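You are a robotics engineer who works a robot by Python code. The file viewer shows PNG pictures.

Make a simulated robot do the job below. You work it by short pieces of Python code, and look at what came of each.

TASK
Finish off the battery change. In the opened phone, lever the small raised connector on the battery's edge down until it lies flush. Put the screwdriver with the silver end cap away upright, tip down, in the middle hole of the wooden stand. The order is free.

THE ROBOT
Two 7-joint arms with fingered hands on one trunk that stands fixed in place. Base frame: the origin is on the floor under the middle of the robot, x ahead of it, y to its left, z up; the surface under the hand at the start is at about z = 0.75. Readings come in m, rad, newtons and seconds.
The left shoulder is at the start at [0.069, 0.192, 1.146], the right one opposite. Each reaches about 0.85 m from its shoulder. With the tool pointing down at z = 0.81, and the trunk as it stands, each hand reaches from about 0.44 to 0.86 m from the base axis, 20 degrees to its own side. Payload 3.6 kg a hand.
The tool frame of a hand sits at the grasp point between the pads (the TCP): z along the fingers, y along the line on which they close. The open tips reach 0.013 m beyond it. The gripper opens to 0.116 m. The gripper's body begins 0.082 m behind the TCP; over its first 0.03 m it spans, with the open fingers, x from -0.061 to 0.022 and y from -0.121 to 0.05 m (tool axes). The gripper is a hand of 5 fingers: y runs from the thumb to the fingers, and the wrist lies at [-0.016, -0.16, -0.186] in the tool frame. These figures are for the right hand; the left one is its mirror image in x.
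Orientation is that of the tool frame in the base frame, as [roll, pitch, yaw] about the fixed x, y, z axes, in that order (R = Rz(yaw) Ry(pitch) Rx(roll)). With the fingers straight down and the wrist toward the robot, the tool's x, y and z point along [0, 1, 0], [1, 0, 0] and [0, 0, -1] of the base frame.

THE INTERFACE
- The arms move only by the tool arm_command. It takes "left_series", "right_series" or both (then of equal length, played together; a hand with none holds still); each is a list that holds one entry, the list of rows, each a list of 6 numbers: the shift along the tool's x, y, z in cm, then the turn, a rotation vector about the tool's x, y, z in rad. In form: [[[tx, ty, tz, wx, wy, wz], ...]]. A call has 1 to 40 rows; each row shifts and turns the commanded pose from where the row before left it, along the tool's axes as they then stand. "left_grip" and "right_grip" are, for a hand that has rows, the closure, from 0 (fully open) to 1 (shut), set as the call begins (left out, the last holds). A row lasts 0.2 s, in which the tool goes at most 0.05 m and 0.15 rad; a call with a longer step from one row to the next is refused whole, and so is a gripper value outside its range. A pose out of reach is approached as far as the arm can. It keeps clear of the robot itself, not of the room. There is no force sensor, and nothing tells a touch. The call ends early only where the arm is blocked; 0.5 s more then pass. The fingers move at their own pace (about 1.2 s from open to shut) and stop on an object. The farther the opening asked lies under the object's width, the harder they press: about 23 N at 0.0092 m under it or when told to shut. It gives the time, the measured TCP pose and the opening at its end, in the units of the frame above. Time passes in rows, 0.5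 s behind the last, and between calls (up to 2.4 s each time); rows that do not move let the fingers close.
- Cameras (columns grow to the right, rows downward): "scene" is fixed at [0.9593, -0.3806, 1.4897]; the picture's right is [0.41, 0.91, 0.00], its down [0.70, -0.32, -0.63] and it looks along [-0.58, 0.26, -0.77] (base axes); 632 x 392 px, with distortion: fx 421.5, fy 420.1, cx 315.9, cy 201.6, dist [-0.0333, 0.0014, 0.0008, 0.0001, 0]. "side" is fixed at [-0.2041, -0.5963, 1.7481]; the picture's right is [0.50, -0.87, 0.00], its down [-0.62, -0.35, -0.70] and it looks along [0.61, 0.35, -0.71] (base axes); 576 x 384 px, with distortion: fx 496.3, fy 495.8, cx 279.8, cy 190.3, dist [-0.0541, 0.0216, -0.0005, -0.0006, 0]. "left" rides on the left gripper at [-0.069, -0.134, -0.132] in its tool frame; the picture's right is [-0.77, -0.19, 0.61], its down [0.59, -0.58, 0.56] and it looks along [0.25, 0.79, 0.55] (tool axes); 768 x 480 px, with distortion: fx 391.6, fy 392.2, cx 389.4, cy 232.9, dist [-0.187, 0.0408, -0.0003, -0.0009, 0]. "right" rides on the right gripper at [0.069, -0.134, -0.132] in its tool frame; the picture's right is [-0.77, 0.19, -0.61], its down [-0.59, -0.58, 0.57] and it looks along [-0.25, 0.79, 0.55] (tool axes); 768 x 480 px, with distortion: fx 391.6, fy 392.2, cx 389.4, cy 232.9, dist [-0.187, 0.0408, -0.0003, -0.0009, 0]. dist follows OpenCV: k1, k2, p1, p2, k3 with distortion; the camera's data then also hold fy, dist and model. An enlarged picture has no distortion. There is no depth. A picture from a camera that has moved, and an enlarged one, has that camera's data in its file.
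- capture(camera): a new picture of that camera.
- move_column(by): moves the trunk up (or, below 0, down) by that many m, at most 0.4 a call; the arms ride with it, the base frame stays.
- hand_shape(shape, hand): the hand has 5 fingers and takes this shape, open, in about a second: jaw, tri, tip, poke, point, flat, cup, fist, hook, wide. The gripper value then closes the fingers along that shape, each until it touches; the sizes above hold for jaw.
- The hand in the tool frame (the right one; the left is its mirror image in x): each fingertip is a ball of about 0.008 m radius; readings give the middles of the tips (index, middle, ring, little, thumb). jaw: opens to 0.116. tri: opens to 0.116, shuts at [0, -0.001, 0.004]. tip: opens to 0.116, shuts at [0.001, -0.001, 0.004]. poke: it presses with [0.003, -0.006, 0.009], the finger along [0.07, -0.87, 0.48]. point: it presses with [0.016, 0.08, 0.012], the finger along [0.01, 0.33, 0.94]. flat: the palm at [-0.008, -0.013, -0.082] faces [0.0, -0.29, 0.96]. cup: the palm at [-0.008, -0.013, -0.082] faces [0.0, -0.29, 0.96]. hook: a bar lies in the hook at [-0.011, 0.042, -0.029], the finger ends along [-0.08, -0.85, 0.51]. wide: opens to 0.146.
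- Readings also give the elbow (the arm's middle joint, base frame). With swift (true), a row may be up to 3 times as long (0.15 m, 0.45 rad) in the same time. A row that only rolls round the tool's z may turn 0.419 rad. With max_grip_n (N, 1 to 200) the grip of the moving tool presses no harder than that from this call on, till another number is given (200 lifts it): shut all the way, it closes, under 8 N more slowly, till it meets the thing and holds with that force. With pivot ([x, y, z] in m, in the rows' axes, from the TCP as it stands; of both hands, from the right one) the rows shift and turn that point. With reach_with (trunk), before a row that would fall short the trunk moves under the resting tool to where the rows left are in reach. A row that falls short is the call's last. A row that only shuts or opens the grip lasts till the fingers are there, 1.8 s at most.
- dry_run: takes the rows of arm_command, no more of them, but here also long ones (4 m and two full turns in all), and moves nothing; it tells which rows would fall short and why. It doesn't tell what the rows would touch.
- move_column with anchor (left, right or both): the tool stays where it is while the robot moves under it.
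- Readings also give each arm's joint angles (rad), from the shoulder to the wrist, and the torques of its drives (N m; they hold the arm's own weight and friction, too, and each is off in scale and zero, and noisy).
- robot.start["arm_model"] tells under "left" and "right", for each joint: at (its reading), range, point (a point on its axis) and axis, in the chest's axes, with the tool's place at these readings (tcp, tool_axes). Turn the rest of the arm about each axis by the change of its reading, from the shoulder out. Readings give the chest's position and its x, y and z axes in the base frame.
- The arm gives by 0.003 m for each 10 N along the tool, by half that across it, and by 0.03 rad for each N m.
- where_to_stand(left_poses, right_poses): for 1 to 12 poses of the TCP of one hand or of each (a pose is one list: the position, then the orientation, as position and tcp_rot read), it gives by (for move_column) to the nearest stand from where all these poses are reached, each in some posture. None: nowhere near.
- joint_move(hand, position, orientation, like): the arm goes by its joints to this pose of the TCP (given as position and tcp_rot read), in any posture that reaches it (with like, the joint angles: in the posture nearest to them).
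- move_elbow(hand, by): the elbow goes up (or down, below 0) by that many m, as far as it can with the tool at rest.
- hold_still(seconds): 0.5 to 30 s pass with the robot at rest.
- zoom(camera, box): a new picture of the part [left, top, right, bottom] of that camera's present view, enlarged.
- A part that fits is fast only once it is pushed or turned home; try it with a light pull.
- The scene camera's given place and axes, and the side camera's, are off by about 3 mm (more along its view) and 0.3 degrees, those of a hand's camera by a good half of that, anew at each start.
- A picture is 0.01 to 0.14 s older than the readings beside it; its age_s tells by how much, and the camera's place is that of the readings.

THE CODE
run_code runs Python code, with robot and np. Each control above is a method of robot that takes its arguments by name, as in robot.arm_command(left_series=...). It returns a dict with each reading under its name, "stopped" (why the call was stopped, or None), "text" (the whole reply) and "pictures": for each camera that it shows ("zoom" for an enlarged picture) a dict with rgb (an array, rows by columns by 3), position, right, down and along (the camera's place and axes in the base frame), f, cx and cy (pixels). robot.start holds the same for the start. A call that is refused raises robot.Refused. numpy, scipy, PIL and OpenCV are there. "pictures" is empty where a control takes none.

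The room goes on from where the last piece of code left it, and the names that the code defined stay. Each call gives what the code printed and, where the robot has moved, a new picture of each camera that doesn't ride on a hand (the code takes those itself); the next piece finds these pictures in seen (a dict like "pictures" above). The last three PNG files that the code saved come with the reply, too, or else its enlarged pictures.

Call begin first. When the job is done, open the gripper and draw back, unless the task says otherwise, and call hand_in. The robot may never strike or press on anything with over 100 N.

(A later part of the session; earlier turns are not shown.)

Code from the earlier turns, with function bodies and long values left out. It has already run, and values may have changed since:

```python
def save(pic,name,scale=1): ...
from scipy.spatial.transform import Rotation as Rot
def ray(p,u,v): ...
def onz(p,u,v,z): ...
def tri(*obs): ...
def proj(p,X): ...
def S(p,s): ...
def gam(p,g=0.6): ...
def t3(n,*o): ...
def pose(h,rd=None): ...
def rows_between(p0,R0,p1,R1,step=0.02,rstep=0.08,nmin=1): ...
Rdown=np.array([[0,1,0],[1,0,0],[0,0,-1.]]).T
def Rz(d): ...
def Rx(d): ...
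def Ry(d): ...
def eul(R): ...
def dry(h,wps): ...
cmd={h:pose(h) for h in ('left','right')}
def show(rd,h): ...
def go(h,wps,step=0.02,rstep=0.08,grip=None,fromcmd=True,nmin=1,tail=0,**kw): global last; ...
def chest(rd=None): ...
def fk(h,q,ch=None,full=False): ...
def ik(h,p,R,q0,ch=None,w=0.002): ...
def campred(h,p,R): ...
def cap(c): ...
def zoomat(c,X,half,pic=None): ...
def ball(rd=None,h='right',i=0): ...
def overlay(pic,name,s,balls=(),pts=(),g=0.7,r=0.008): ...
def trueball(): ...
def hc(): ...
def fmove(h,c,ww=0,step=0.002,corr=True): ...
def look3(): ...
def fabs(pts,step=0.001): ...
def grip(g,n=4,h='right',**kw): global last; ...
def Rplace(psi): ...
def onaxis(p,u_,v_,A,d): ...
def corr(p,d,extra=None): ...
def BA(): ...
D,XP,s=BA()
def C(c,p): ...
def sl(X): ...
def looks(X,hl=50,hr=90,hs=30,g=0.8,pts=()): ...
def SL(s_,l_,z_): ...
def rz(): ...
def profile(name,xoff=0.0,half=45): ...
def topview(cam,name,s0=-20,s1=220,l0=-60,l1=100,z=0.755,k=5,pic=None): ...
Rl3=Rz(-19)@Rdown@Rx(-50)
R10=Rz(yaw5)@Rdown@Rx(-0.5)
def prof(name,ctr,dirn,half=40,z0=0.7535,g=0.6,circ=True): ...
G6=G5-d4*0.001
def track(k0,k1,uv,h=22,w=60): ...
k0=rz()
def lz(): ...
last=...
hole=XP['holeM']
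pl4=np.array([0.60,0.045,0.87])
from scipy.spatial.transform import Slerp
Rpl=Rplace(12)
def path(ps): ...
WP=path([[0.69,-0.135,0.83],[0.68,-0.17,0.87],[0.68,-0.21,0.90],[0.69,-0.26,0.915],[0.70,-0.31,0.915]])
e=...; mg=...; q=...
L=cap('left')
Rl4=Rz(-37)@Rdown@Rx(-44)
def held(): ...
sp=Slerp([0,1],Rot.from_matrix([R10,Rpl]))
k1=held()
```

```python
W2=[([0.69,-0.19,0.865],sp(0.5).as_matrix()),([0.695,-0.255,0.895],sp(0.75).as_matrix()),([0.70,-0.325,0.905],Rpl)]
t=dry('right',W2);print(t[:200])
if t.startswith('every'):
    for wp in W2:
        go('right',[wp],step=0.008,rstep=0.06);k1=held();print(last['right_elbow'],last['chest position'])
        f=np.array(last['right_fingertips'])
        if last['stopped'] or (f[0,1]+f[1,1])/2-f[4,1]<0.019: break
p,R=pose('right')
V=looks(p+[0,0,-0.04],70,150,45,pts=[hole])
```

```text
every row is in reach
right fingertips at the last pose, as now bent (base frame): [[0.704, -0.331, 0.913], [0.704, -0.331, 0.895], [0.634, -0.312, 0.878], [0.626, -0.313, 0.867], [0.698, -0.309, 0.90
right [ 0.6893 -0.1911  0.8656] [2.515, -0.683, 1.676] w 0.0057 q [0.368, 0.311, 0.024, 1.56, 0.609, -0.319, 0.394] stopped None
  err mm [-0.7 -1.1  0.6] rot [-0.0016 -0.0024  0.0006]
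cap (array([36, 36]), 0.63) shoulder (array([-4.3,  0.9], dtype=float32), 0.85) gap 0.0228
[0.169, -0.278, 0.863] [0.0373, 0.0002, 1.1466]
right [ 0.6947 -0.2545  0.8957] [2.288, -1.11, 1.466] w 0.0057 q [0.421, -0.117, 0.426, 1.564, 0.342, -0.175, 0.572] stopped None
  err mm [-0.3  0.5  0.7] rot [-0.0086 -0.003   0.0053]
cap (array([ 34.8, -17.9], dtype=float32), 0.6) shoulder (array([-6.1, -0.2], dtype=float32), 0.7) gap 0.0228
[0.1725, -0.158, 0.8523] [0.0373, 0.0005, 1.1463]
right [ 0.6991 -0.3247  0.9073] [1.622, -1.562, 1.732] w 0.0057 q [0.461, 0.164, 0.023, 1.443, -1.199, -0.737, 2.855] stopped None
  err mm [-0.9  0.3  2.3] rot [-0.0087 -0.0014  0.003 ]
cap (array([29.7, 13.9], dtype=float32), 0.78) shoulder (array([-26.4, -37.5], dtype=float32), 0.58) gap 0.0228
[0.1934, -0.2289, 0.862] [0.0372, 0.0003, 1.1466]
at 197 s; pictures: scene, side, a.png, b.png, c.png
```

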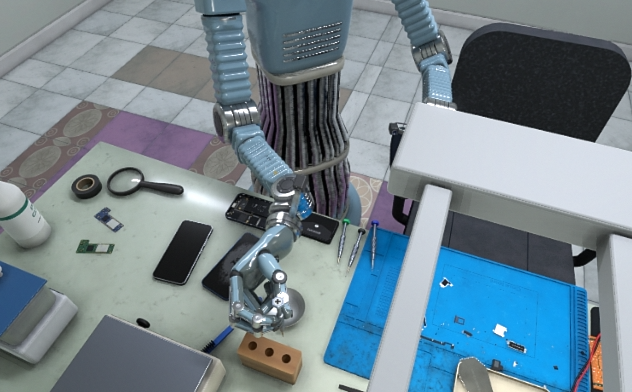

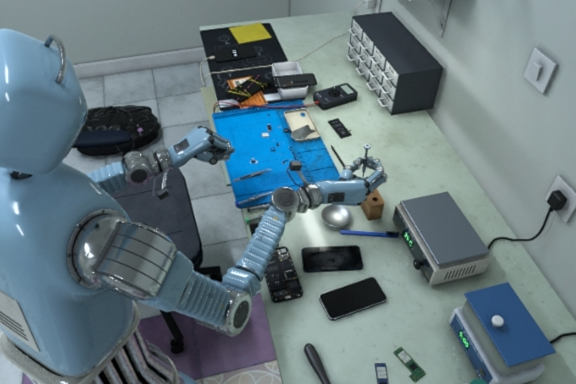

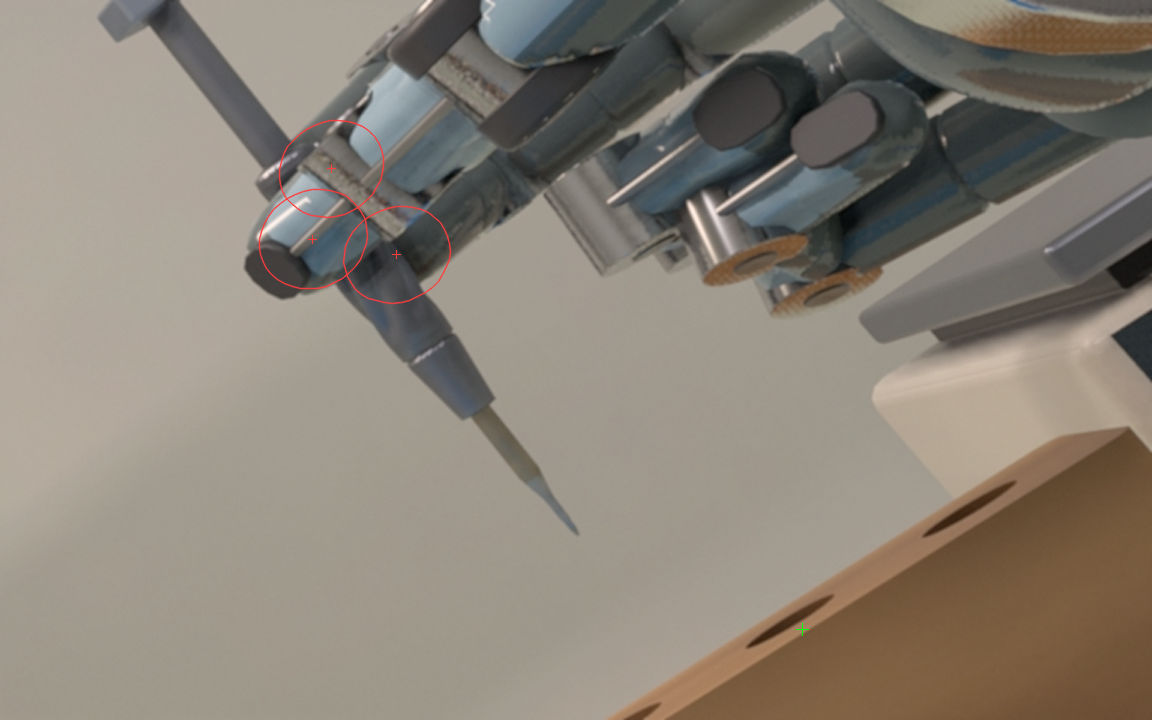

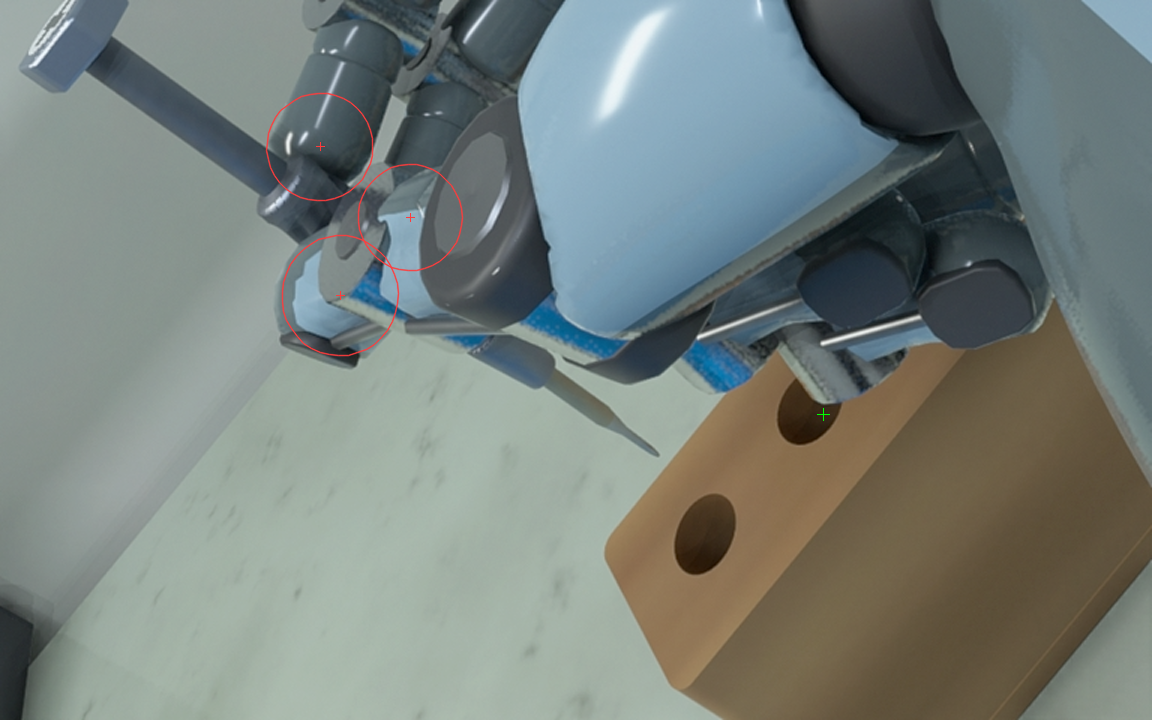

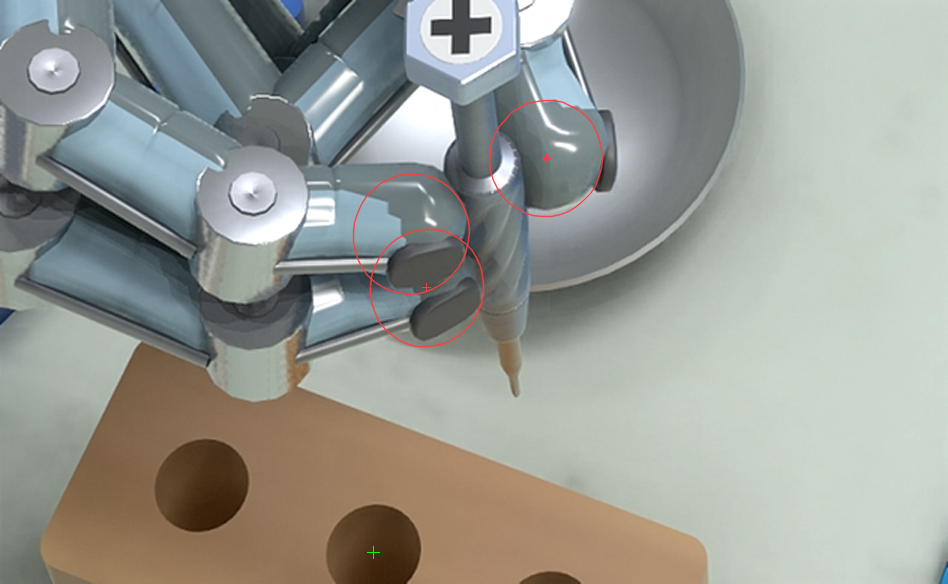

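```python
a,b,c=V
p,R=pose('right')
def tool(X): return np.round(R.T@(X-p)*1000,1)
T=t3('tip',(a,578,535),(b,659,456),(c,516,396));print(tool(T))
Cc,e=tri((b,48,30),(c,461,28));print('cap',Cc,e,tool(Cc))
Sb,e=tri((a,483,409),(b,549,373),(c,509,338));print('shaftbase',Sb,e,tool(Sb))
Hh=t3('hole',(a,790,621),(b,808,410),(c,373,552))
print('holeL',tri((b,705,534),(a,635,716)))
axs=(Cc-T)/np.linalg.norm(Cc-T);print('axis',axs,np.linalg.norm(Cc-T))
print('little tip nail',tool(tri((a,835,128),(b,977,303))[0]),'ring nail',tool(tri((a,738,108),(b,857,283))[0]))
print('little DIP',tool(tri((a,755,262),(b,860,385))[0]),tri((a,755,262),(b,860,385))[1])
for psi in (0,-10,-15,-20,-25,-30):
    Rq=Rplace(psi);print(psi,dry('right',[([hole[0],hole[1],0.9],Rq),([hole[0],hole[1],0.84],Rq)]).split('\n')[0][:250])
zz=zoomat('scene',p+R@[-0.03,0,-0.04],50);ZS=overlay(C('scene',zz),'a.png',2,pts=[p+R@np.array(f) for f in last['right_fingertips']])
zz=zoomat('side',p+R@[-0.03,0,-0.06],55);overlay(zz,'b.png',2)
zz=zoomat('left',p+R@[-0.04,-0.04,-0.08],120);overlay(C('left',zz),'c.png',1.5);
```

```text
tip [ 0.7041 -0.3197  0.8428] [0.32, 0.26, 0.17] [array([ 0.7047, -0.3202,  0.8425]), array([ 0.704 , -0.3195,  0.8427]), array([ 0.7039, -0.3197,  0.843 ])]
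[-64.4  -4.4   5.9]
cap [ 0.7007 -0.3185  0.9601] [0.23, 0.23] [52.9 -5.3  2.8]
shaftbase [ 0.704  -0.3202  0.8676] [0.83, 0.74, 1.1] [-39.7  -3.7   5.8]
hole [ 0.7055 -0.3461  0.8106] [0.23, 0.39, 0.25] [array([ 0.7057, -0.3461,  0.8105]), array([ 0.7053, -0.3462,  0.8104]), array([ 0.7055, -0.346 ,  0.8109])]
holeL (array([ 0.7243, -0.3255,  0.8114]), [1.19, 1.19])
axis [-0.0291  0.0103  0.9995] 0.11735174908851834
little tip nail [-33.4 -32.9 -70.2] ring nail [-23.6 -33.  -63.1]
little DIP [-42.4 -27.8 -49.2] [0.34, 0.34]
0 right hand would fall short: row 2 (row 2: joint 7 at its end (1 is at the shoulder); short by 0.05 m and 0.0 rad; another posture of the arm reaches the last pose; with reach_with the robot looks for a place from which the rows are in reach)
-10 right hand would fall short: row 2, 3 (row 2: joint 7 at its end (1 is at the shoulder); short by 0.005 m and 0.087 rad; another posture of the arm reaches the last pose; with reach_with the robot looks for a place from which the rows are in reach)
-15 right hand would fall short: row 2, 3 (row 2: joint 7 at its end (1 is at the shoulder); short by 0.009 m and 0.175 rad; another posture of the arm reaches the last pose; with reach_with the robot looks for a place from which the rows are in reach)
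-20 right hand would fall short: row 2, 3 (row 2: joint 7 at its end (1 is at the shoulder); short by 0.011 m and 0.262 rad; the last pose is in reach with the trunk moved by -0.1 m; with reach_with the robot looks for a place from which the rows are in 
-25 right hand would fall short: row 2, 3, 4 (row 2: joint 7 at its end (1 is at the shoulder); short by 0.004 m and 0.122 rad; the last pose is in reach with the trunk moved by -0.1 m; with reach_with the robot looks for a place from which the rows are 
-30 right hand would fall short: row 2, 3, 4 (row 2: joint 7 at its end (1 is at the shoulder); short by 0.006 m and 0.175 rad; the last pose is in reach with the trunk moved by -0.15 m; with reach_with the robot looks for a place from which the rows are
at 197 s; pictures: scene, side, a.png, b.png, c.png
```

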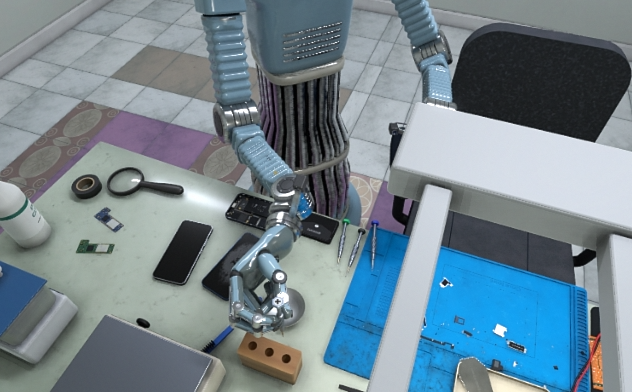

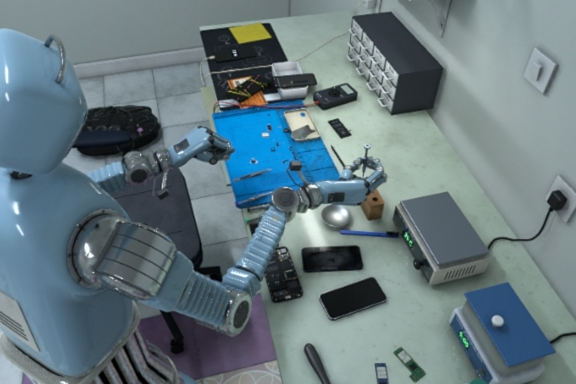

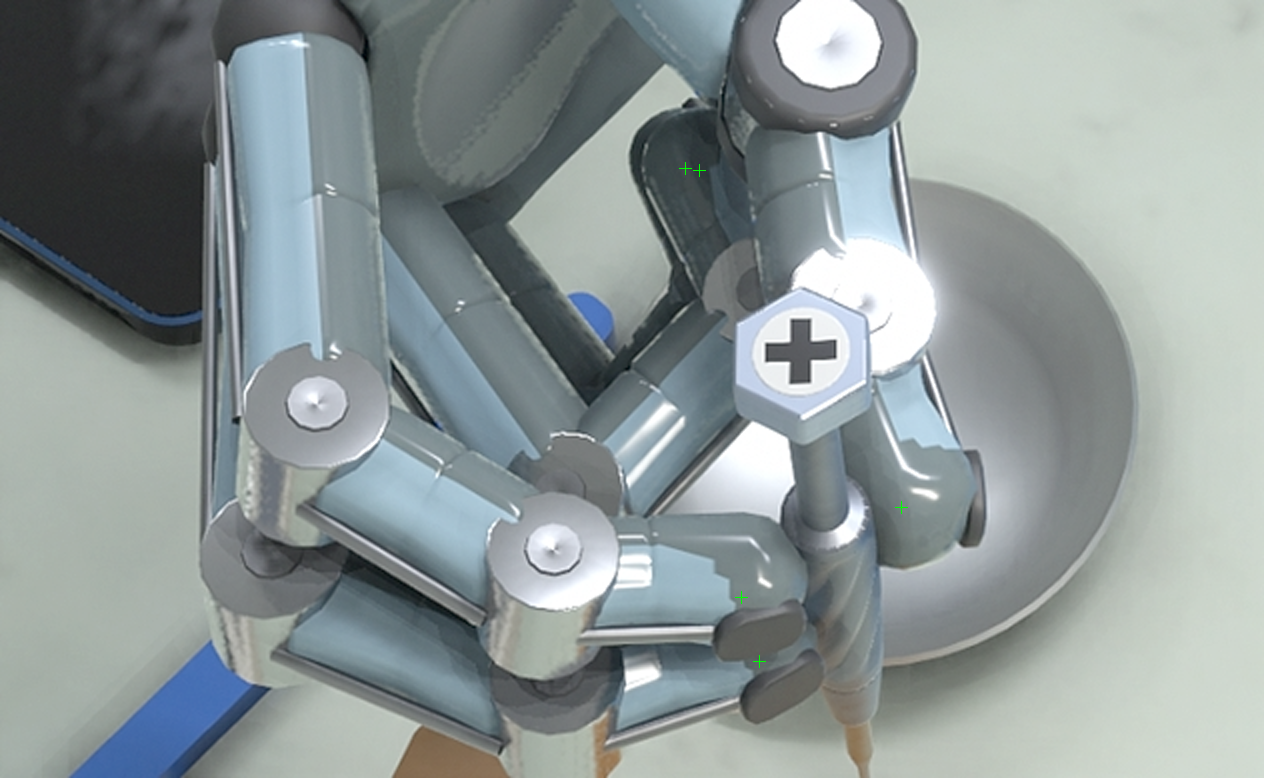

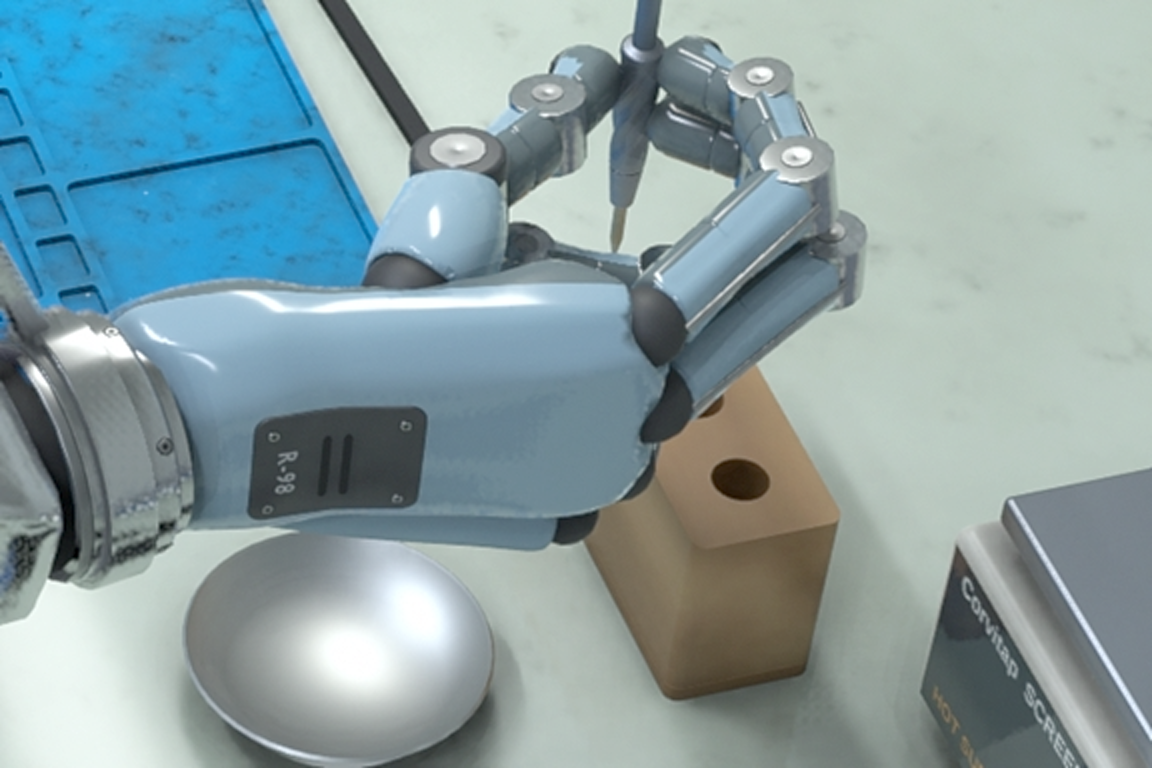

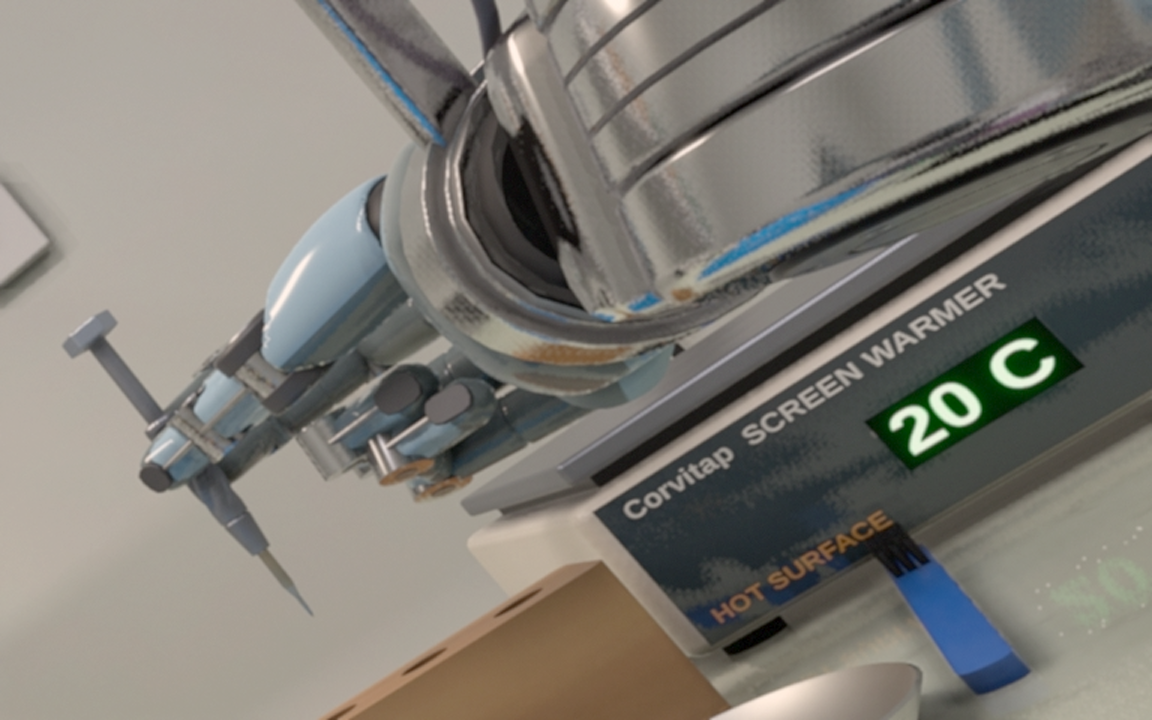

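```python
def onx(pic,u_,v_,x):
    o,d=ray(pic,u_,v_);s_=(x-(o-p)@R[:,0])/(d@R[:,0]);return tool(o+s_*d)
rp=onx(ZS,570,485,-0.021);lp=onx(ZS,590,415,-0.034);print('ring PIP',rp,'little PIP',lp,'ring DIP',onx(ZS,755,288,-0.019))
print('little PIP via left',tool(tri((ZS,597,440),(a,827,293))[0]),tri((ZS,597,440),(a,827,293))[1])
print('palm low',onx(ZS,470,215,-0.055))
tipT=np.array([-64.4,-4.4,5.9])/1000
for psi in (12,0,-10,-20,-30):
    Rq=Rplace(psi);ns=np.array([-0.707,0.707,0]);al=np.array([-0.707,-0.707,0])
    for nme,X in (('ring',rp),('little',lp)):
        w_=Rq@(X/1000-tipT);print(psi,nme,'off face',round(w_@ns*1000-20-8,1),'along',round(w_@al*1000),end=' | ')
    print()
for by in (0,-0.05,-0.1,-0.15):
    for psi in (12,0,-10,-20,-30):
        Rq=Rplace(psi);ch=(chest()[0]+[0,0,by],chest()[1])
        o=[]
        for q0 in (last['right_joint angles'],[0.6,0.1,0.1,1.1,1.6,0.8,0]):
            q,e,mg=ik('right',np.array([0.70,-0.35,0.845]),Rq,q0,ch);o.append((q.round(2),round(e,4),fk('right',q,ch,True)[2][3].round(3)))
        print(by,psi,*o)
```

```text
ring PIP [-21.   11.3 -32.7] little PIP [-34.    2.  -45.2] ring DIP [-19.  -21.4 -40.7]
little PIP via left [-52.2  -1.1 -46.8] [3.25, 3.25]
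palm low [-55.   -4.1 -89.7]
12 ring off face -20.1 along 41 | 12 little off face -5.5 along 46 | 
0 ring off face -11.8 along 38 | 0 little off face 3.6 along 41 | 
-10 ring off face -5.4 along 35 | -10 little off face 10.2 along 35 | 
-20 ring off face 0.3 along 31 | -20 little off face 15.6 along 27 | 
-30 ring off face 5.2 along 25 | -30 little off face 19.7 along 19 | 
0 12 (array([ 0.49, -0.03,  0.37,  1.28, -1.57, -0.43,  3.  ]), np.float64(0.0101), array([ 0.198, -0.18 ,  0.861])) (array([0.47, 0.15, 0.09, 1.21, 1.68, 0.63, 0.03]), np.float64(0.0), array([ 0.197, -0.228,  0.863]))
0 0 (array([ 0.56, -0.03,  0.28,  1.21, -1.57, -0.74,  3.  ]), np.float64(0.0217), array([ 0.217, -0.171,  0.871])) (array([0.58, 0.08, 0.1 , 1.06, 1.57, 0.88, 0.09]), np.float64(0.0), array([ 0.228, -0.199,  0.877]))
0 -10 (array([ 0.64, -0.04,  0.25,  1.13, -1.57, -0.97,  3.  ]), np.float64(0.0342), array([ 0.239, -0.164,  0.884])) (array([0.73, 0.05, 0.12, 0.84, 1.51, 1.09, 0.17]), np.float64(0.0), array([ 0.265, -0.181,  0.902]))
0 -20 (array([ 0.73, -0.04,  0.23,  1.03, -1.57, -1.17,  3.  ]), np.float64(0.0499), array([ 0.261, -0.157,  0.901])) (array([1.  , 0.07, 0.11, 0.35, 1.53, 1.32, 0.4 ]), np.float64(0.0002), array([ 0.325, -0.164,  0.964]))
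0 -30 (array([ 0.82, -0.04,  0.24,  0.93, -1.57, -1.34,  3.  ]), np.float64(0.0689), array([ 0.281, -0.152,  0.918])) (array([1.11, 0.05, 0.25, 0.19, 1.49, 1.44, 0.43]), np.float64(0.0257), array([ 0.344, -0.155,  0.994]))
-0.05 12 (array([ 0.46,  0.2 ,  0.05,  1.39, -1.2 , -0.7 ,  2.91]), np.float64(0.0), array([ 0.196, -0.242,  0.815])) (array([ 0.46,  0.16,  0.1 ,  1.39,  1.91,  0.65, -0.26]), np.float64(0.0), array([ 0.195, -0.231,  0.813]))
-0.05 0 (array([ 0.57,  0.12,  0.04,  1.26, -1.37, -0.93,  3.  ]), np.float64(0.0), array([ 0.225, -0.212,  0.826])) (array([ 0.57,  0.05,  0.15,  1.26,  1.68,  0.85, -0.15]), np.float64(0.0), array([ 0.224, -0.191,  0.824]))
-0.05 -10 (array([ 0.68, -0.02,  0.22,  1.15, -1.57, -1.02,  3.  ]), np.float64(0.0103), array([ 0.25 , -0.167,  0.841])) (array([ 0.7 ,  0.02,  0.17,  1.07,  1.57,  1.06, -0.05]), np.float64(0.0), array([ 0.256, -0.174,  0.845]))
-0.05 -20 (array([ 0.78, -0.02,  0.21,  1.03, -1.57, -1.22,  3.  ]), np.float64(0.0261), array([ 0.274, -0.159,  0.861])) (array([0.87, 0.02, 0.18, 0.78, 1.52, 1.28, 0.08]), np.float64(0.0), array([ 0.296, -0.163,  0.881]))
-0.05 -30 (array([ 0.88, -0.02,  0.21,  0.92, -1.57, -1.39,  3.  ]), np.float64(0.0456), array([ 0.295, -0.153,  0.881])) (array([1.18, 0.07, 0.18, 0.2 , 1.58, 1.48, 0.36]), np.float64(0.007), array([ 0.354, -0.153,  0.963]))
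-0.1 12 (array([ 0.48,  0.23,  0.05,  1.53, -1.01, -0.76,  2.69]), np.float64(0.0), array([ 0.202, -0.249,  0.769])) (array([ 0.48,  0.22,  0.06,  1.53,  2.13,  0.76, -0.46]), np.float64(0.0), array([ 0.202, -0.248,  0.769]))
-0.1 0 (array([ 0.58,  0.11,  0.08,  1.41, -1.26, -0.94,  2.8 ]), np.float64(0.0), array([ 0.229, -0.209,  0.778])) (array([ 0.59,  0.04,  0.17,  1.41,  1.81,  0.87, -0.37]), np.float64(0.0), array([ 0.229, -0.189,  0.777]))
-0.1 -10 (array([ 0.7 ,  0.08,  0.07,  1.24, -1.4 , -1.14,  2.91]), np.float64(0.0), array([ 0.258, -0.19 ,  0.797])) (array([ 0.71, -0.01,  0.2 ,  1.24,  1.63,  1.04, -0.25]), np.float64(0.0), array([ 0.257, -0.167,  0.796]))
-0.1 -20 (array([ 0.84,  0.01,  0.18,  1.02, -1.57, -1.27,  3.  ]), np.float64(0.0031), array([ 0.289, -0.162,  0.824])) (array([ 0.85, -0.01,  0.21,  0.99,  1.54,  1.26, -0.11]), np.float64(0.0), array([ 0.291, -0.158,  0.827]))
-0.1 -30 (array([ 0.95,  0.01,  0.2 ,  0.89, -1.57, -1.44,  3.  ]), np.float64(0.0234), array([ 0.311, -0.154,  0.849])) (array([1.07, 0.04, 0.21, 0.58, 1.54, 1.48, 0.08]), np.float64(0.0001), array([ 0.336, -0.153,  0.882]))
-0.15 12 (array([ 0.52,  0.27,  0.04,  1.65, -0.85, -0.86,  2.53]), np.float64(0.0), array([ 0.215, -0.261,  0.728])) (array([ 0.52,  0.29,  0.03,  1.64,  2.29,  0.88, -0.6 ]), np.float64(0.0), array([ 0.215, -0.265,  0.729]))
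-0.15 0 (array([ 0.62,  0.12,  0.1 ,  1.52, -1.16, -0.98,  2.62]), np.float64(0.0), array([ 0.241, -0.208,  0.735])) (array([ 0.63,  0.06,  0.16,  1.52,  1.94,  0.93, -0.55]), np.float64(0.0), array([ 0.24 , -0.193,  0.734]))
-0.15 -10 (array([ 0.73,  0.07,  0.1 ,  1.36, -1.34, -1.14,  2.74]), np.float64(0.0), array([ 0.266, -0.186,  0.753])) (array([ 0.74, -0.02,  0.22,  1.36,  1.7 ,  1.05, -0.42]), np.float64(0.0), array([ 0.265, -0.163,  0.753]))
-0.15 -20 (array([ 0.86,  0.06,  0.09,  1.14, -1.45, -1.34,  2.87]), np.float64(0.0), array([ 0.297, -0.174,  0.781])) (array([ 0.88, -0.02,  0.24,  1.14,  1.56,  1.25, -0.28]), np.float64(0.0), array([ 0.295, -0.152,  0.781]))
-0.15 -30 (array([ 1.03,  0.04,  0.18,  0.84, -1.57, -1.48,  3.  ]), np.float64(0.0028), array([ 0.329, -0.155,  0.821])) (array([ 1.05,  0.02,  0.24,  0.81,  1.52,  1.46, -0.12]), np.float64(0.0), array([ 0.331, -0.15 ,  0.825]))
at 197 s; pictures: none, as the robot has not moved
```

```python
q=np.array(last['right_joint angles']);q1=q.copy();q1[5]=-0.13
p1,R1=fk('right',q1);print(p1,R1,p1+R1@tipT)
t=dry('right',[(p1,R1)]);print(t[:150])
if t.startswith('every'):
    go('right',[(p1,R1)],step=0.012,rstep=0.05)
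    print(last['right_elbow'],last['right_fingertips'])
    q=np.array(last['right_joint angles']);q2=q.copy();q2[4]+=np.pi;q2[5]*=-1;q2[6]-=np.pi;print(q2)
    pa,Ra=fk('right',q)
    for s_ in np.linspace(0,1,7):
        pb,Rb=fk('right',q+(q2-q)*s_);print((pb-pa)*1000,np.linalg.norm(Rot.from_matrix(Ra.T@Rb).as_rotvec()))
```

```text
[ 0.7218 -0.1842  0.9436] [[-0.1619  0.7022  0.6934]
 [ 0.0628 -0.694   0.7174]
 [ 0.9848  0.1596  0.0684]] [ 0.7332 -0.181   0.8799]
every row is in reach
right fingertips at the last pose, as now bent (base frame): [[0.729, -0.186, 0.954], [0.731, -0.187, 0.936], [0.665, -0.213, 0.
right [ 0.7228 -0.184   0.9447] [1.179, -1.396, 2.757] w 0.0053 q [0.459, 0.18, 0.003, 1.449, -1.194, -0.15, 2.864] stopped None
  err mm [0.9939 0.2243 1.1211] rot [-0.0021  0.0006 -0.0026]
[0.1959, -0.233, 0.8628] [[0.0088, 0.0076, 0.0045], [-0.0096, 0.0068, 0.005], [-0.0256, -0.0262, -0.0623], [-0.0373, -0.0275, -0.0695], [-0.0001, -0.0156, 0.0027]]
[ 0.459   0.18    0.003   1.449   1.9476  0.15   -0.2776]
[0. 0. 0.] 1.920253363020384e-16
[-0.5086 17.7353 -8.9963] 0.08075804405130697
[-4.2168 31.9997 -4.817 ] 0.13235564122498922
[-7.7294 35.6847  6.3777] 0.15010578696137095
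[-8.379  27.6065 15.5386] 0.13239162510759847
[-5.3423 12.7083 14.65  ] 0.0808291913097605
[-0.0428  0.1404  0.2244] 0.0003385483581838923
at 200 s; pictures: scene, side
```

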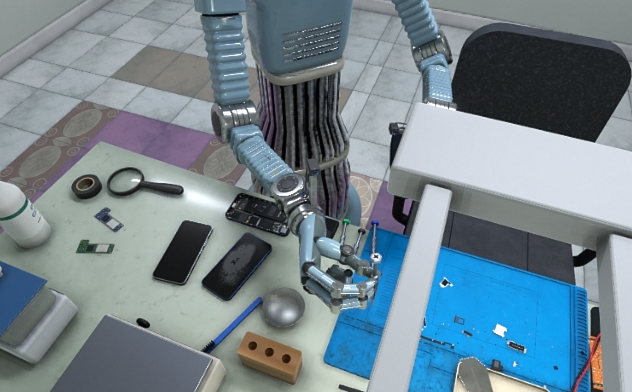

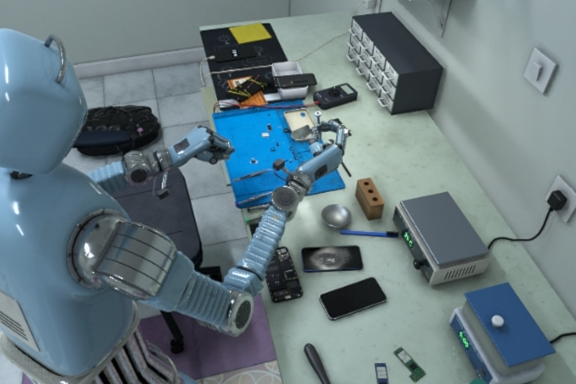

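```python
last=robot.joint_move(hand='right',position=[float(x) for x in p1],orientation=eul(R1),like=[float(x) for x in q2])
show(last,'right');print(last['right_fingertips'],last['right_elbow'],last['chest position'])
cmd['right']=(p1,R1)
save(rz(),'a.png',1.3)
for psi in (0,-10,-15,-20,-25):
    Rq=Rplace(psi);pq=hole-Rq@tipT;pq[2]=0.9
    print(psi,dry('right',[([0.70,-0.33,0.92],Rplace(12)),(pq,Rq),([pq[0],pq[1],0.84],Rq)]).split('\n')[0][:250])
```

```text
Traceback (most recent call last):
  File "code63", line 2, in <module>
    last=robot.joint_move(hand='right',position=[float(x) for x in p1],orientation=eul(R1),like=[float(x) for x in q2])
Refused: it found no way there; nothing moved
at 200 s; pictures: scene, side
```

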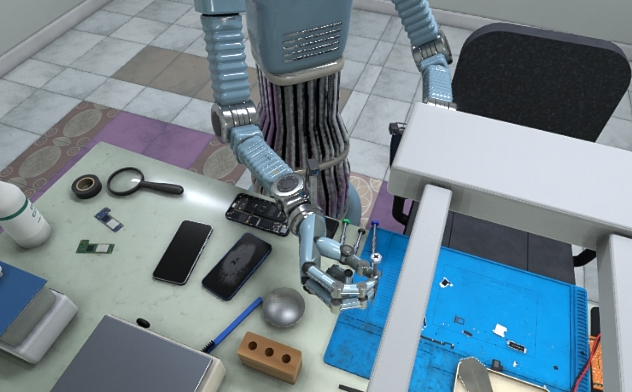

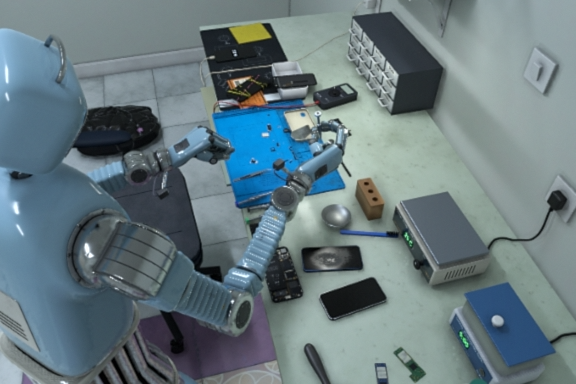

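```python
q=np.array(last['right_joint angles']);print(q)
def qq(a_,q6): 
    r=q.copy();r[4]+=a_;r[6]-=a_;r[5]=q6;return r
JP=[qq(a_,-0.22) for a_ in np.linspace(0,np.pi,9)]
W3=[fk('right',j) for j in JP]
for (pw,Rw) in W3: print(pw,pw+Rw@tipT)
W4=[fk('right',qq(np.pi,x)) for x in (-0.1,0.05,0.2,0.4,0.6)]
for (pw,Rw) in W4: print(pw,pw+Rw@tipT)
for psi in (0,-10,-15,-20):
    Rq=Rplace(psi);pq=hole-Rq@tipT;pq[2]=0.9
    print(psi,dry('right',W3+W4+[(pq,Rq),([pq[0],pq[1],0.84],Rq)]).split('\n')[0][:250])
```

```text
[ 0.459  0.18   0.003  1.449 -1.194 -0.15   2.864]
[ 0.7229 -0.201   0.9414] [ 0.7336 -0.1981  0.8775]
[ 0.7258 -0.1927  0.9222] [ 0.7313 -0.1898  0.8577]
[ 0.7259 -0.1777  0.9074] [ 0.7274 -0.1752  0.8426]
[ 0.7232 -0.1584  0.8992] [ 0.7224 -0.1565  0.8344]
[ 0.7182 -0.1379  0.8988] [ 0.7172 -0.1366  0.834 ]
[ 0.7115 -0.1194  0.9063] [ 0.7126 -0.1183  0.8415]
[ 0.7044 -0.1056  0.9202] [ 0.7093 -0.1041  0.8556]
[ 0.6978 -0.0986  0.9385] [ 0.7076 -0.096   0.8744]
[ 0.6927 -0.0992  0.9583] [ 0.7078 -0.0954  0.8954]
[ 0.7054 -0.1256  0.9548] [ 0.7193 -0.1223  0.8916]
[ 0.7166 -0.1603  0.9493] [ 0.729  -0.1573  0.8857]
[ 0.7225 -0.1961  0.9426] [ 0.7334 -0.1931  0.8787]
[ 0.722  -0.2441  0.9321] [ 0.7308 -0.2409  0.8679]
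[ 0.7119 -0.2907  0.9202] [ 0.7186 -0.2868  0.8559]
0 right hand would fall short: row 17 (row 17: joint 7 at its end (1 is at the shoulder); short by 0.044 m and 0.0 rad; another posture of the arm reaches the last pose; with reach_with the robot looks for a place from which the rows are in reach)
-10 right hand would fall short: row 16, 17 (row 16: joint 7 at its end (1 is at the shoulder); short by 0.011 m and 0.087 rad; another posture of the arm reaches the last pose; with reach_with the robot looks for a place from which the rows are in reach
-15 right hand would fall short: row 17, 18 (row 17: joint 7 at its end (1 is at the shoulder); short by 0.019 m and 0.192 rad; another posture of the arm reaches the last pose; with reach_with the robot looks for a place from which the rows are in reach
-20 right hand would fall short: row 16, 17, 18 (row 16: joint 7 at its end (1 is at the shoulder); short by 0.005 m and 0.052 rad; another posture of the arm reaches the last pose; with reach_with the robot looks for a place from which the rows are in r
at 200 s; pictures: scene, side
```

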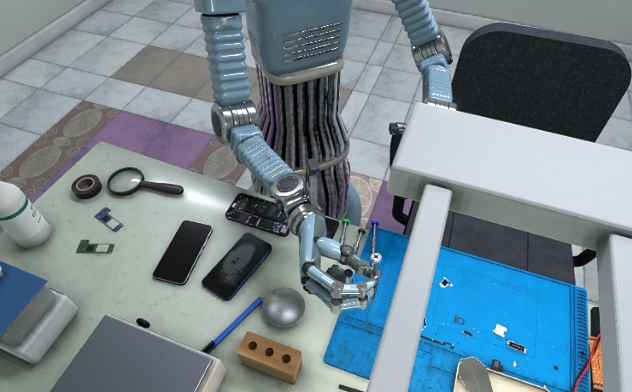

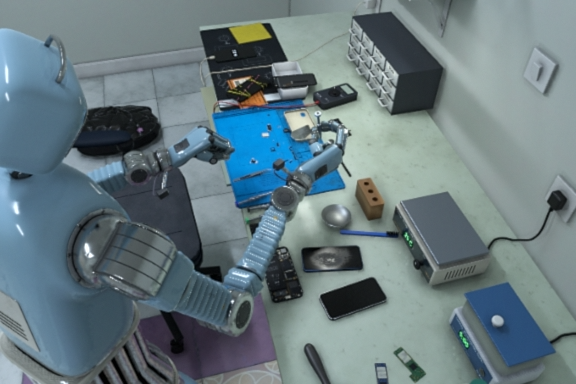

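```python
def jstep(dq,**kw):
    q=np.array(last['right_joint angles']);pa,Ra=fk('right',q);pc,Rc=cmd['right'];wps=[]
    for d_ in dq:
        pb,Rb=fk('right',q+np.array(d_));Rrel=Ra.T@Rb;wps.append((pc+Rc@(Ra.T@(pb-pa)),Rc@Rrel))
    return wps
wps=jstep([[0,0,0,0,0,x,0] for x in (0.09,0.22,0.35)])
print([w_[0] for w_ in wps]);print(dry('right',wps)[:100])
go('right',wps,step=0.04,rstep=0.145);print(last['right_fingertips'],last['right_elbow'])
```

```text
[array([ 0.7178, -0.1628,  0.9476]), array([ 0.7086, -0.1326,  0.9527]), array([ 0.6955, -0.1037,  0.9568])]
every row is in reach
right fingertips at the last pose, as now bent (base frame): [[0.699, -0.103, 
right [ 0.6939 -0.1027  0.9575] [1.333, -1.304, 2.949] w 0.0053 q [0.459, 0.229, -0.058, 1.449, -0.953, 0.157, 2.677] stopped None
  err mm [-1.6421  1.0279  0.6886] rot [-0.0014 -0.0042  0.0026]
[[0.0088, 0.0076, 0.0045], [-0.0096, 0.0068, 0.005], [-0.0256, -0.0262, -0.0623], [-0.0373, -0.0275, -0.0695], [-0.0001, -0.0156, 0.0027]] [0.1951, -0.2481, 0.8638]
at 201 s; pictures: scene, side
```

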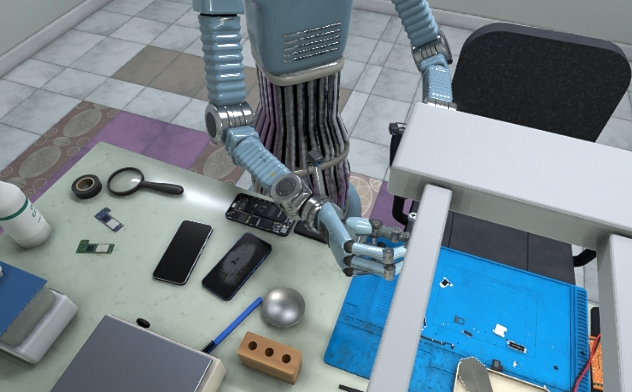

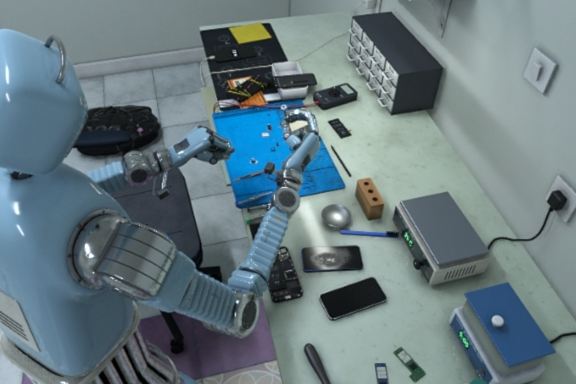

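```python
wps=jstep([[0,0,0,0,a_,0.2,-a_] for a_ in np.linspace(0.3,2.8,7)])
for w_ in wps: print(w_[0],w_[0]+w_[1]@tipT)
ok=False
for psi in (0,-10,-15,-20):
    Rq=Rplace(psi);pq=hole-Rq@tipT;pq[2]=0.9
    t=dry('right',wps+[([0.70,-0.33,0.93],Rplace(12)),(pq,Rq),([pq[0],pq[1],0.84],Rq)]).split('\n')[0][:250];print(psi,t)
    ok=ok or t.startswith('every')
if ok:
    go('right',wps,step=0.012,rstep=0.05);print(last['right_fingertips'],last['right_elbow'])
    go('right',[([0.70,-0.33,0.93],Rplace(12))],step=0.012,rstep=0.05);print(last['right_fingertips'],last['right_elbow'])
    save(rz(),'a.png',1.3)
```

```text
[ 0.666  -0.0782  0.9908] [ 0.6903 -0.0708  0.9312]
[ 0.6687 -0.1042  1.0133] [ 0.6988 -0.0963  0.9564]
[ 0.6763 -0.1365  1.024 ] [ 0.7091 -0.1297  0.9685]
[ 0.6875 -0.1699  1.021 ] [ 0.7195 -0.1649  0.9648]
[ 0.7004 -0.1987  1.0043] [ 0.7282 -0.1952  0.9458]
[ 0.7129 -0.2176  0.9764] [ 0.7334 -0.2149  0.915 ]
[ 0.7228 -0.2231  0.9422] [ 0.7343 -0.2203  0.8784]
0 every row is in reach
-10 every row is in reach
-15 every row is in reach
-20 every row is in reach
right [ 0.7221 -0.2233  0.9445] [1.079, -1.412, 2.701] w 0.0053 q [0.499, -0.077, 0.328, 1.459, -0.592, -0.051, 1.955] stopped None
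  err mm [-0.7135 -0.1919  2.3468] rot [-0.0023  0.0018  0.0001]
[[0.0088, 0.0076, 0.0045], [-0.0096, 0.0068, 0.005], [-0.0256, -0.0262, -0.0623], [-0.0372, -0.028, -0.0687], [-0.0001, -0.0156, 0.0027]] [0.1984, -0.1632, 0.8625]
right [ 0.6995 -0.3306  0.9288] [0.056, -1.568, -2.992] w 0.0053 q [0.646, -0.288, 0.681, 1.515, -1.304, -0.257, 2.365] stopped None
  err mm [-0.5 -0.6 -1.2] rot [ 0.0004 -0.0028 -0.0038]
[[0.0088, 0.0076, 0.0045], [-0.0096, 0.0068, 0.005], [-0.0256, -0.0262, -0.0623], [-0.0361, -0.0277, -0.0708], [-0.0001, -0.0156, 0.0027]] [0.2227, -0.1006, 0.8836]
at 209 s; pictures: scene, side, a.png
```

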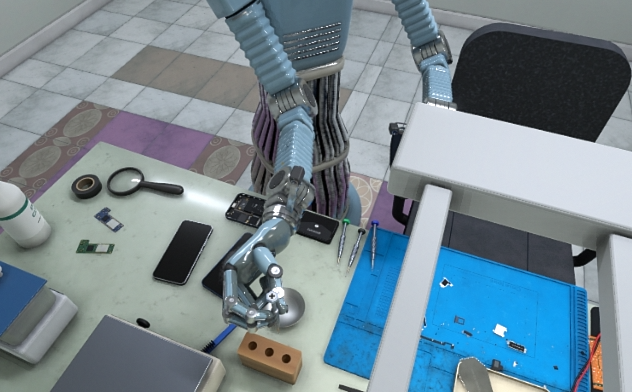

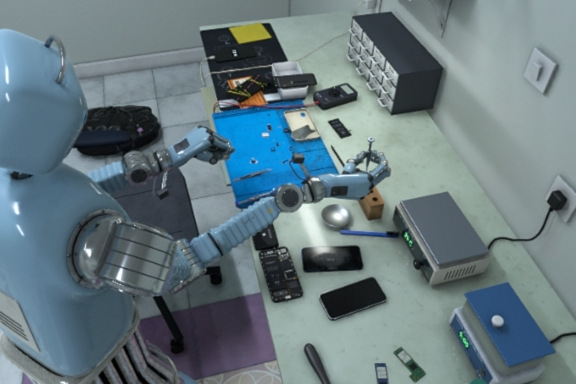

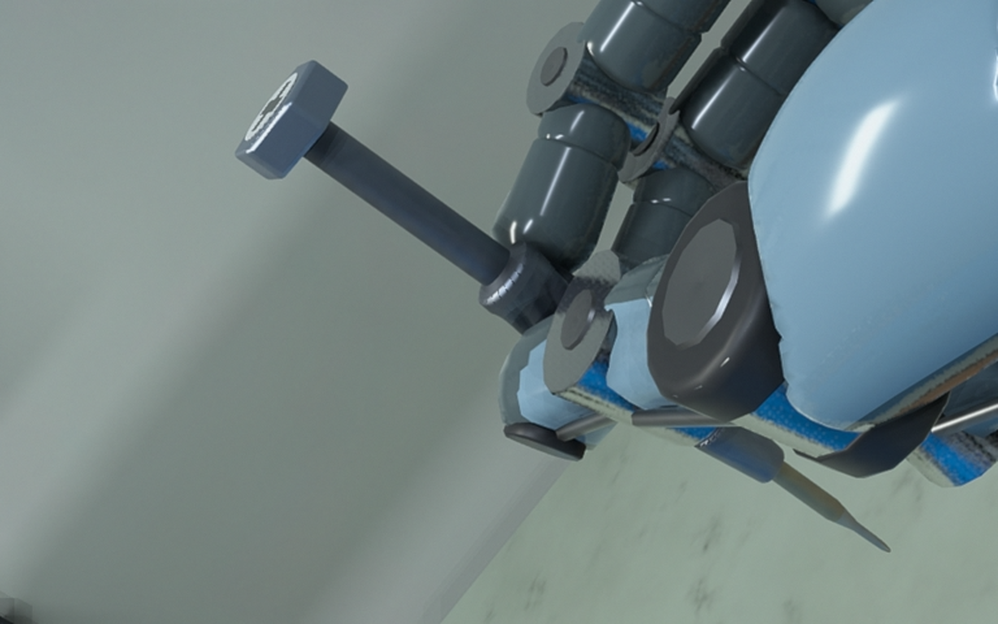

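```python
L=cap('left');save(L,'a.png')
sc=seen['scene']
for z_ in (1.15,1.2,1.25,1.3): print(z_,onz(sc,388,190,z_),onz(sc,415,103,z_),proj(L,onz(sc,388,190,z_)).round())
W5=[([0.69,-0.32,0.97],Rplace(20)@Ry(-12)),([0.67,-0.29,0.975],Rplace(48)@Ry(-15)),([0.65,-0.25,0.96],Rplace(80)@Ry(-8))]
q=last['right_joint angles']
for pw,Rw in W5:
    q,e,mg=ik('right',np.array(pw),Rw,q);pts=fk('right',q,full=True)[2];print(q,e,Rw[:,2],'tip',pw+Rw@tipT,'cam',pw+Rw@[0.069,-0.134,-0.132],'wr',pts[5],'el',pts[3])
print(dry('right',W5)[:100])
```

```text
1.15 [ 0.7229 -0.1887  1.15  ] [ 0.6078 -0.0797  1.15  ] [368.  34.]
1.2 [ 0.7577 -0.2169  1.2   ] [ 0.6595 -0.124   1.2   ] [359.  23.]
1.25 [ 0.7925 -0.2452  1.25  ] [ 0.7113 -0.1683  1.25  ] [353.  15.]
1.3 [ 0.8273 -0.2734  1.3   ] [ 0.763  -0.2126  1.3   ] [347.   8.]
[ 0.5199 -0.0062  0.3195  1.7765 -0.5474 -0.7525  1.777 ] 4.973234424807135e-05 [ 0.9192  0.3345 -0.2079] tip [ 0.6813 -0.3185  0.9058] cam [ 0.5363 -0.2333  1.0649] wr [ 0.4609 -0.233   0.993 ] el [ 0.2064 -0.1826  0.8646]
[ 0.3537  0.5172  0.129   1.8452  0.3156 -0.7036  1.5827] 3.813417847546513e-05 [ 0.6463  0.7178 -0.2588] tip [ 0.6594 -0.2952  0.9113] cam [ 0.4971 -0.2818  1.0758] wr [ 0.4278 -0.3197  1.0077] el [ 0.1652 -0.3405  0.8879]
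[ 0.4729  0.3991  0.4382  1.487   1.3987 -0.988   0.4384] 7.017351036262752e-05 [ 0.172   0.9752 -0.1392] tip [ 0.6451 -0.2523  0.8954] cam [ 0.497  -0.346   1.0467] wr [ 0.4599 -0.4061  0.9699] el [ 0.1995 -0.3103  0.8875]
every row is in reach
right fingertips at the last pose, as now bent (base frame): [[0.657, -0.246,
at 209 s; pictures: scene, side, a.png
```

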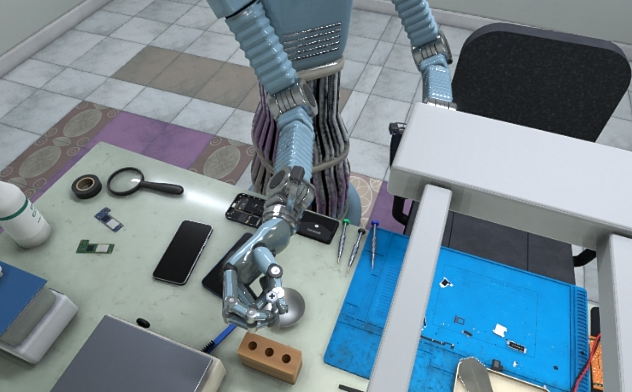

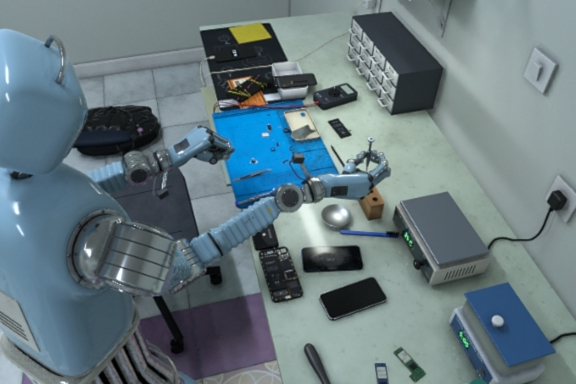

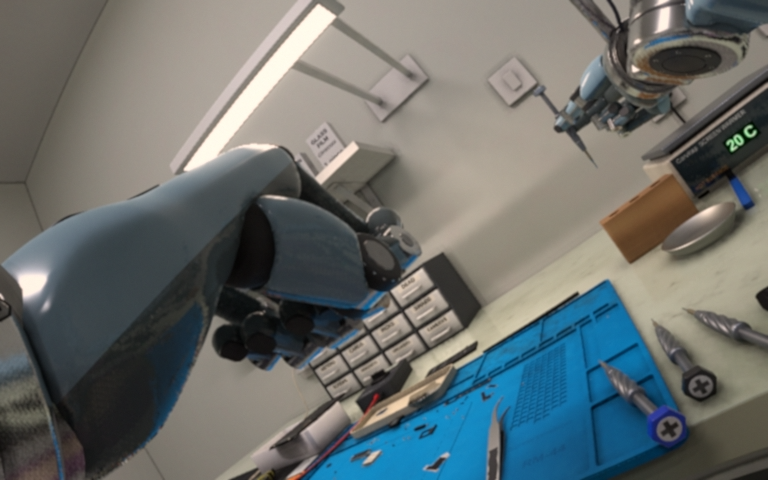

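```python
for wp in W5+[([0.655,-0.23,0.925],Rplace(75))]:
    go('right',[wp],step=0.012,rstep=0.06);print(last['right_elbow'],last['right_fingertips'][0],last['right_fingertips'][4])
    if last['stopped']: break
q=np.array(last['right_joint angles'])
for x in (-0.2,0.0,0.3,0.6): 
    qn=q.copy();qn[5]=x;pw,Rw=fk('right',qn);print(x,pw,pw+Rw@tipT)
```

```text
right [ 0.6909 -0.3201  0.9702] [3.118, -1.36, 0.374] w 0.0053 q [0.501, 0.044, 0.265, 1.775, -0.56, -0.775, 1.848] stopped None
  err mm [ 0.9 -0.1  0.2] rot [-0.0051 -0.0005  0.0019]
[0.2047, -0.1965, 0.8662] [0.0088, 0.0076, 0.0045] [-0.0001, -0.0156, 0.0027]
right [ 0.6699 -0.2913  0.9742] [3.127, -1.306, 0.852] w 0.0053 q [0.344, 0.546, 0.101, 1.85, 0.291, -0.689, 1.632] stopped None
  err mm [-0.1 -1.3 -0.8] rot [-0.0048 -0.0009  0.0002]
[0.1613, -0.3497, 0.8936] [0.0088, 0.0076, 0.0045] [-0.0001, -0.0156, 0.0027]
right [ 0.6487 -0.2502  0.9606] [-3.131, -1.427, 1.389] w 0.0053 q [0.843, 1.347, -1.143, 1.508, 0.97, 0.417, 1.92] stopped None
  err mm [-1.3 -0.2  0.6] rot [-0.0038  0.0022  0.0032]
[0.2093, -0.4703, 1.101] [0.0088, 0.0076, 0.0045] [-0.0001, -0.0156, 0.0027]
right [ 0.6552 -0.2305  0.9236] [3.064, -1.566, 1.386] w 0.0053 q [0.656, 1.161, -0.951, 1.473, 1.159, 0.429, 1.656] stopped None
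  err mm [ 0.2 -0.5 -1.4] rot [-0.0047  0.0009 -0.0006]
[0.204, -0.4504, 1.039] [0.0088, 0.0076, 0.0045] [-0.0001, -0.0156, 0.0027]
-0.2 [ 0.6283 -0.2582  0.7781] [ 0.5918 -0.268   0.7255]
0.0 [ 0.6456 -0.2449  0.8218] [ 0.6191 -0.2501  0.7629]
0.3 [ 0.6558 -0.2322  0.893 ] [ 0.6458 -0.2296  0.829 ]
0.6 [ 0.6465 -0.2293  0.9654] [ 0.6535 -0.218   0.9019]
at 217 s; pictures: scene, side
```

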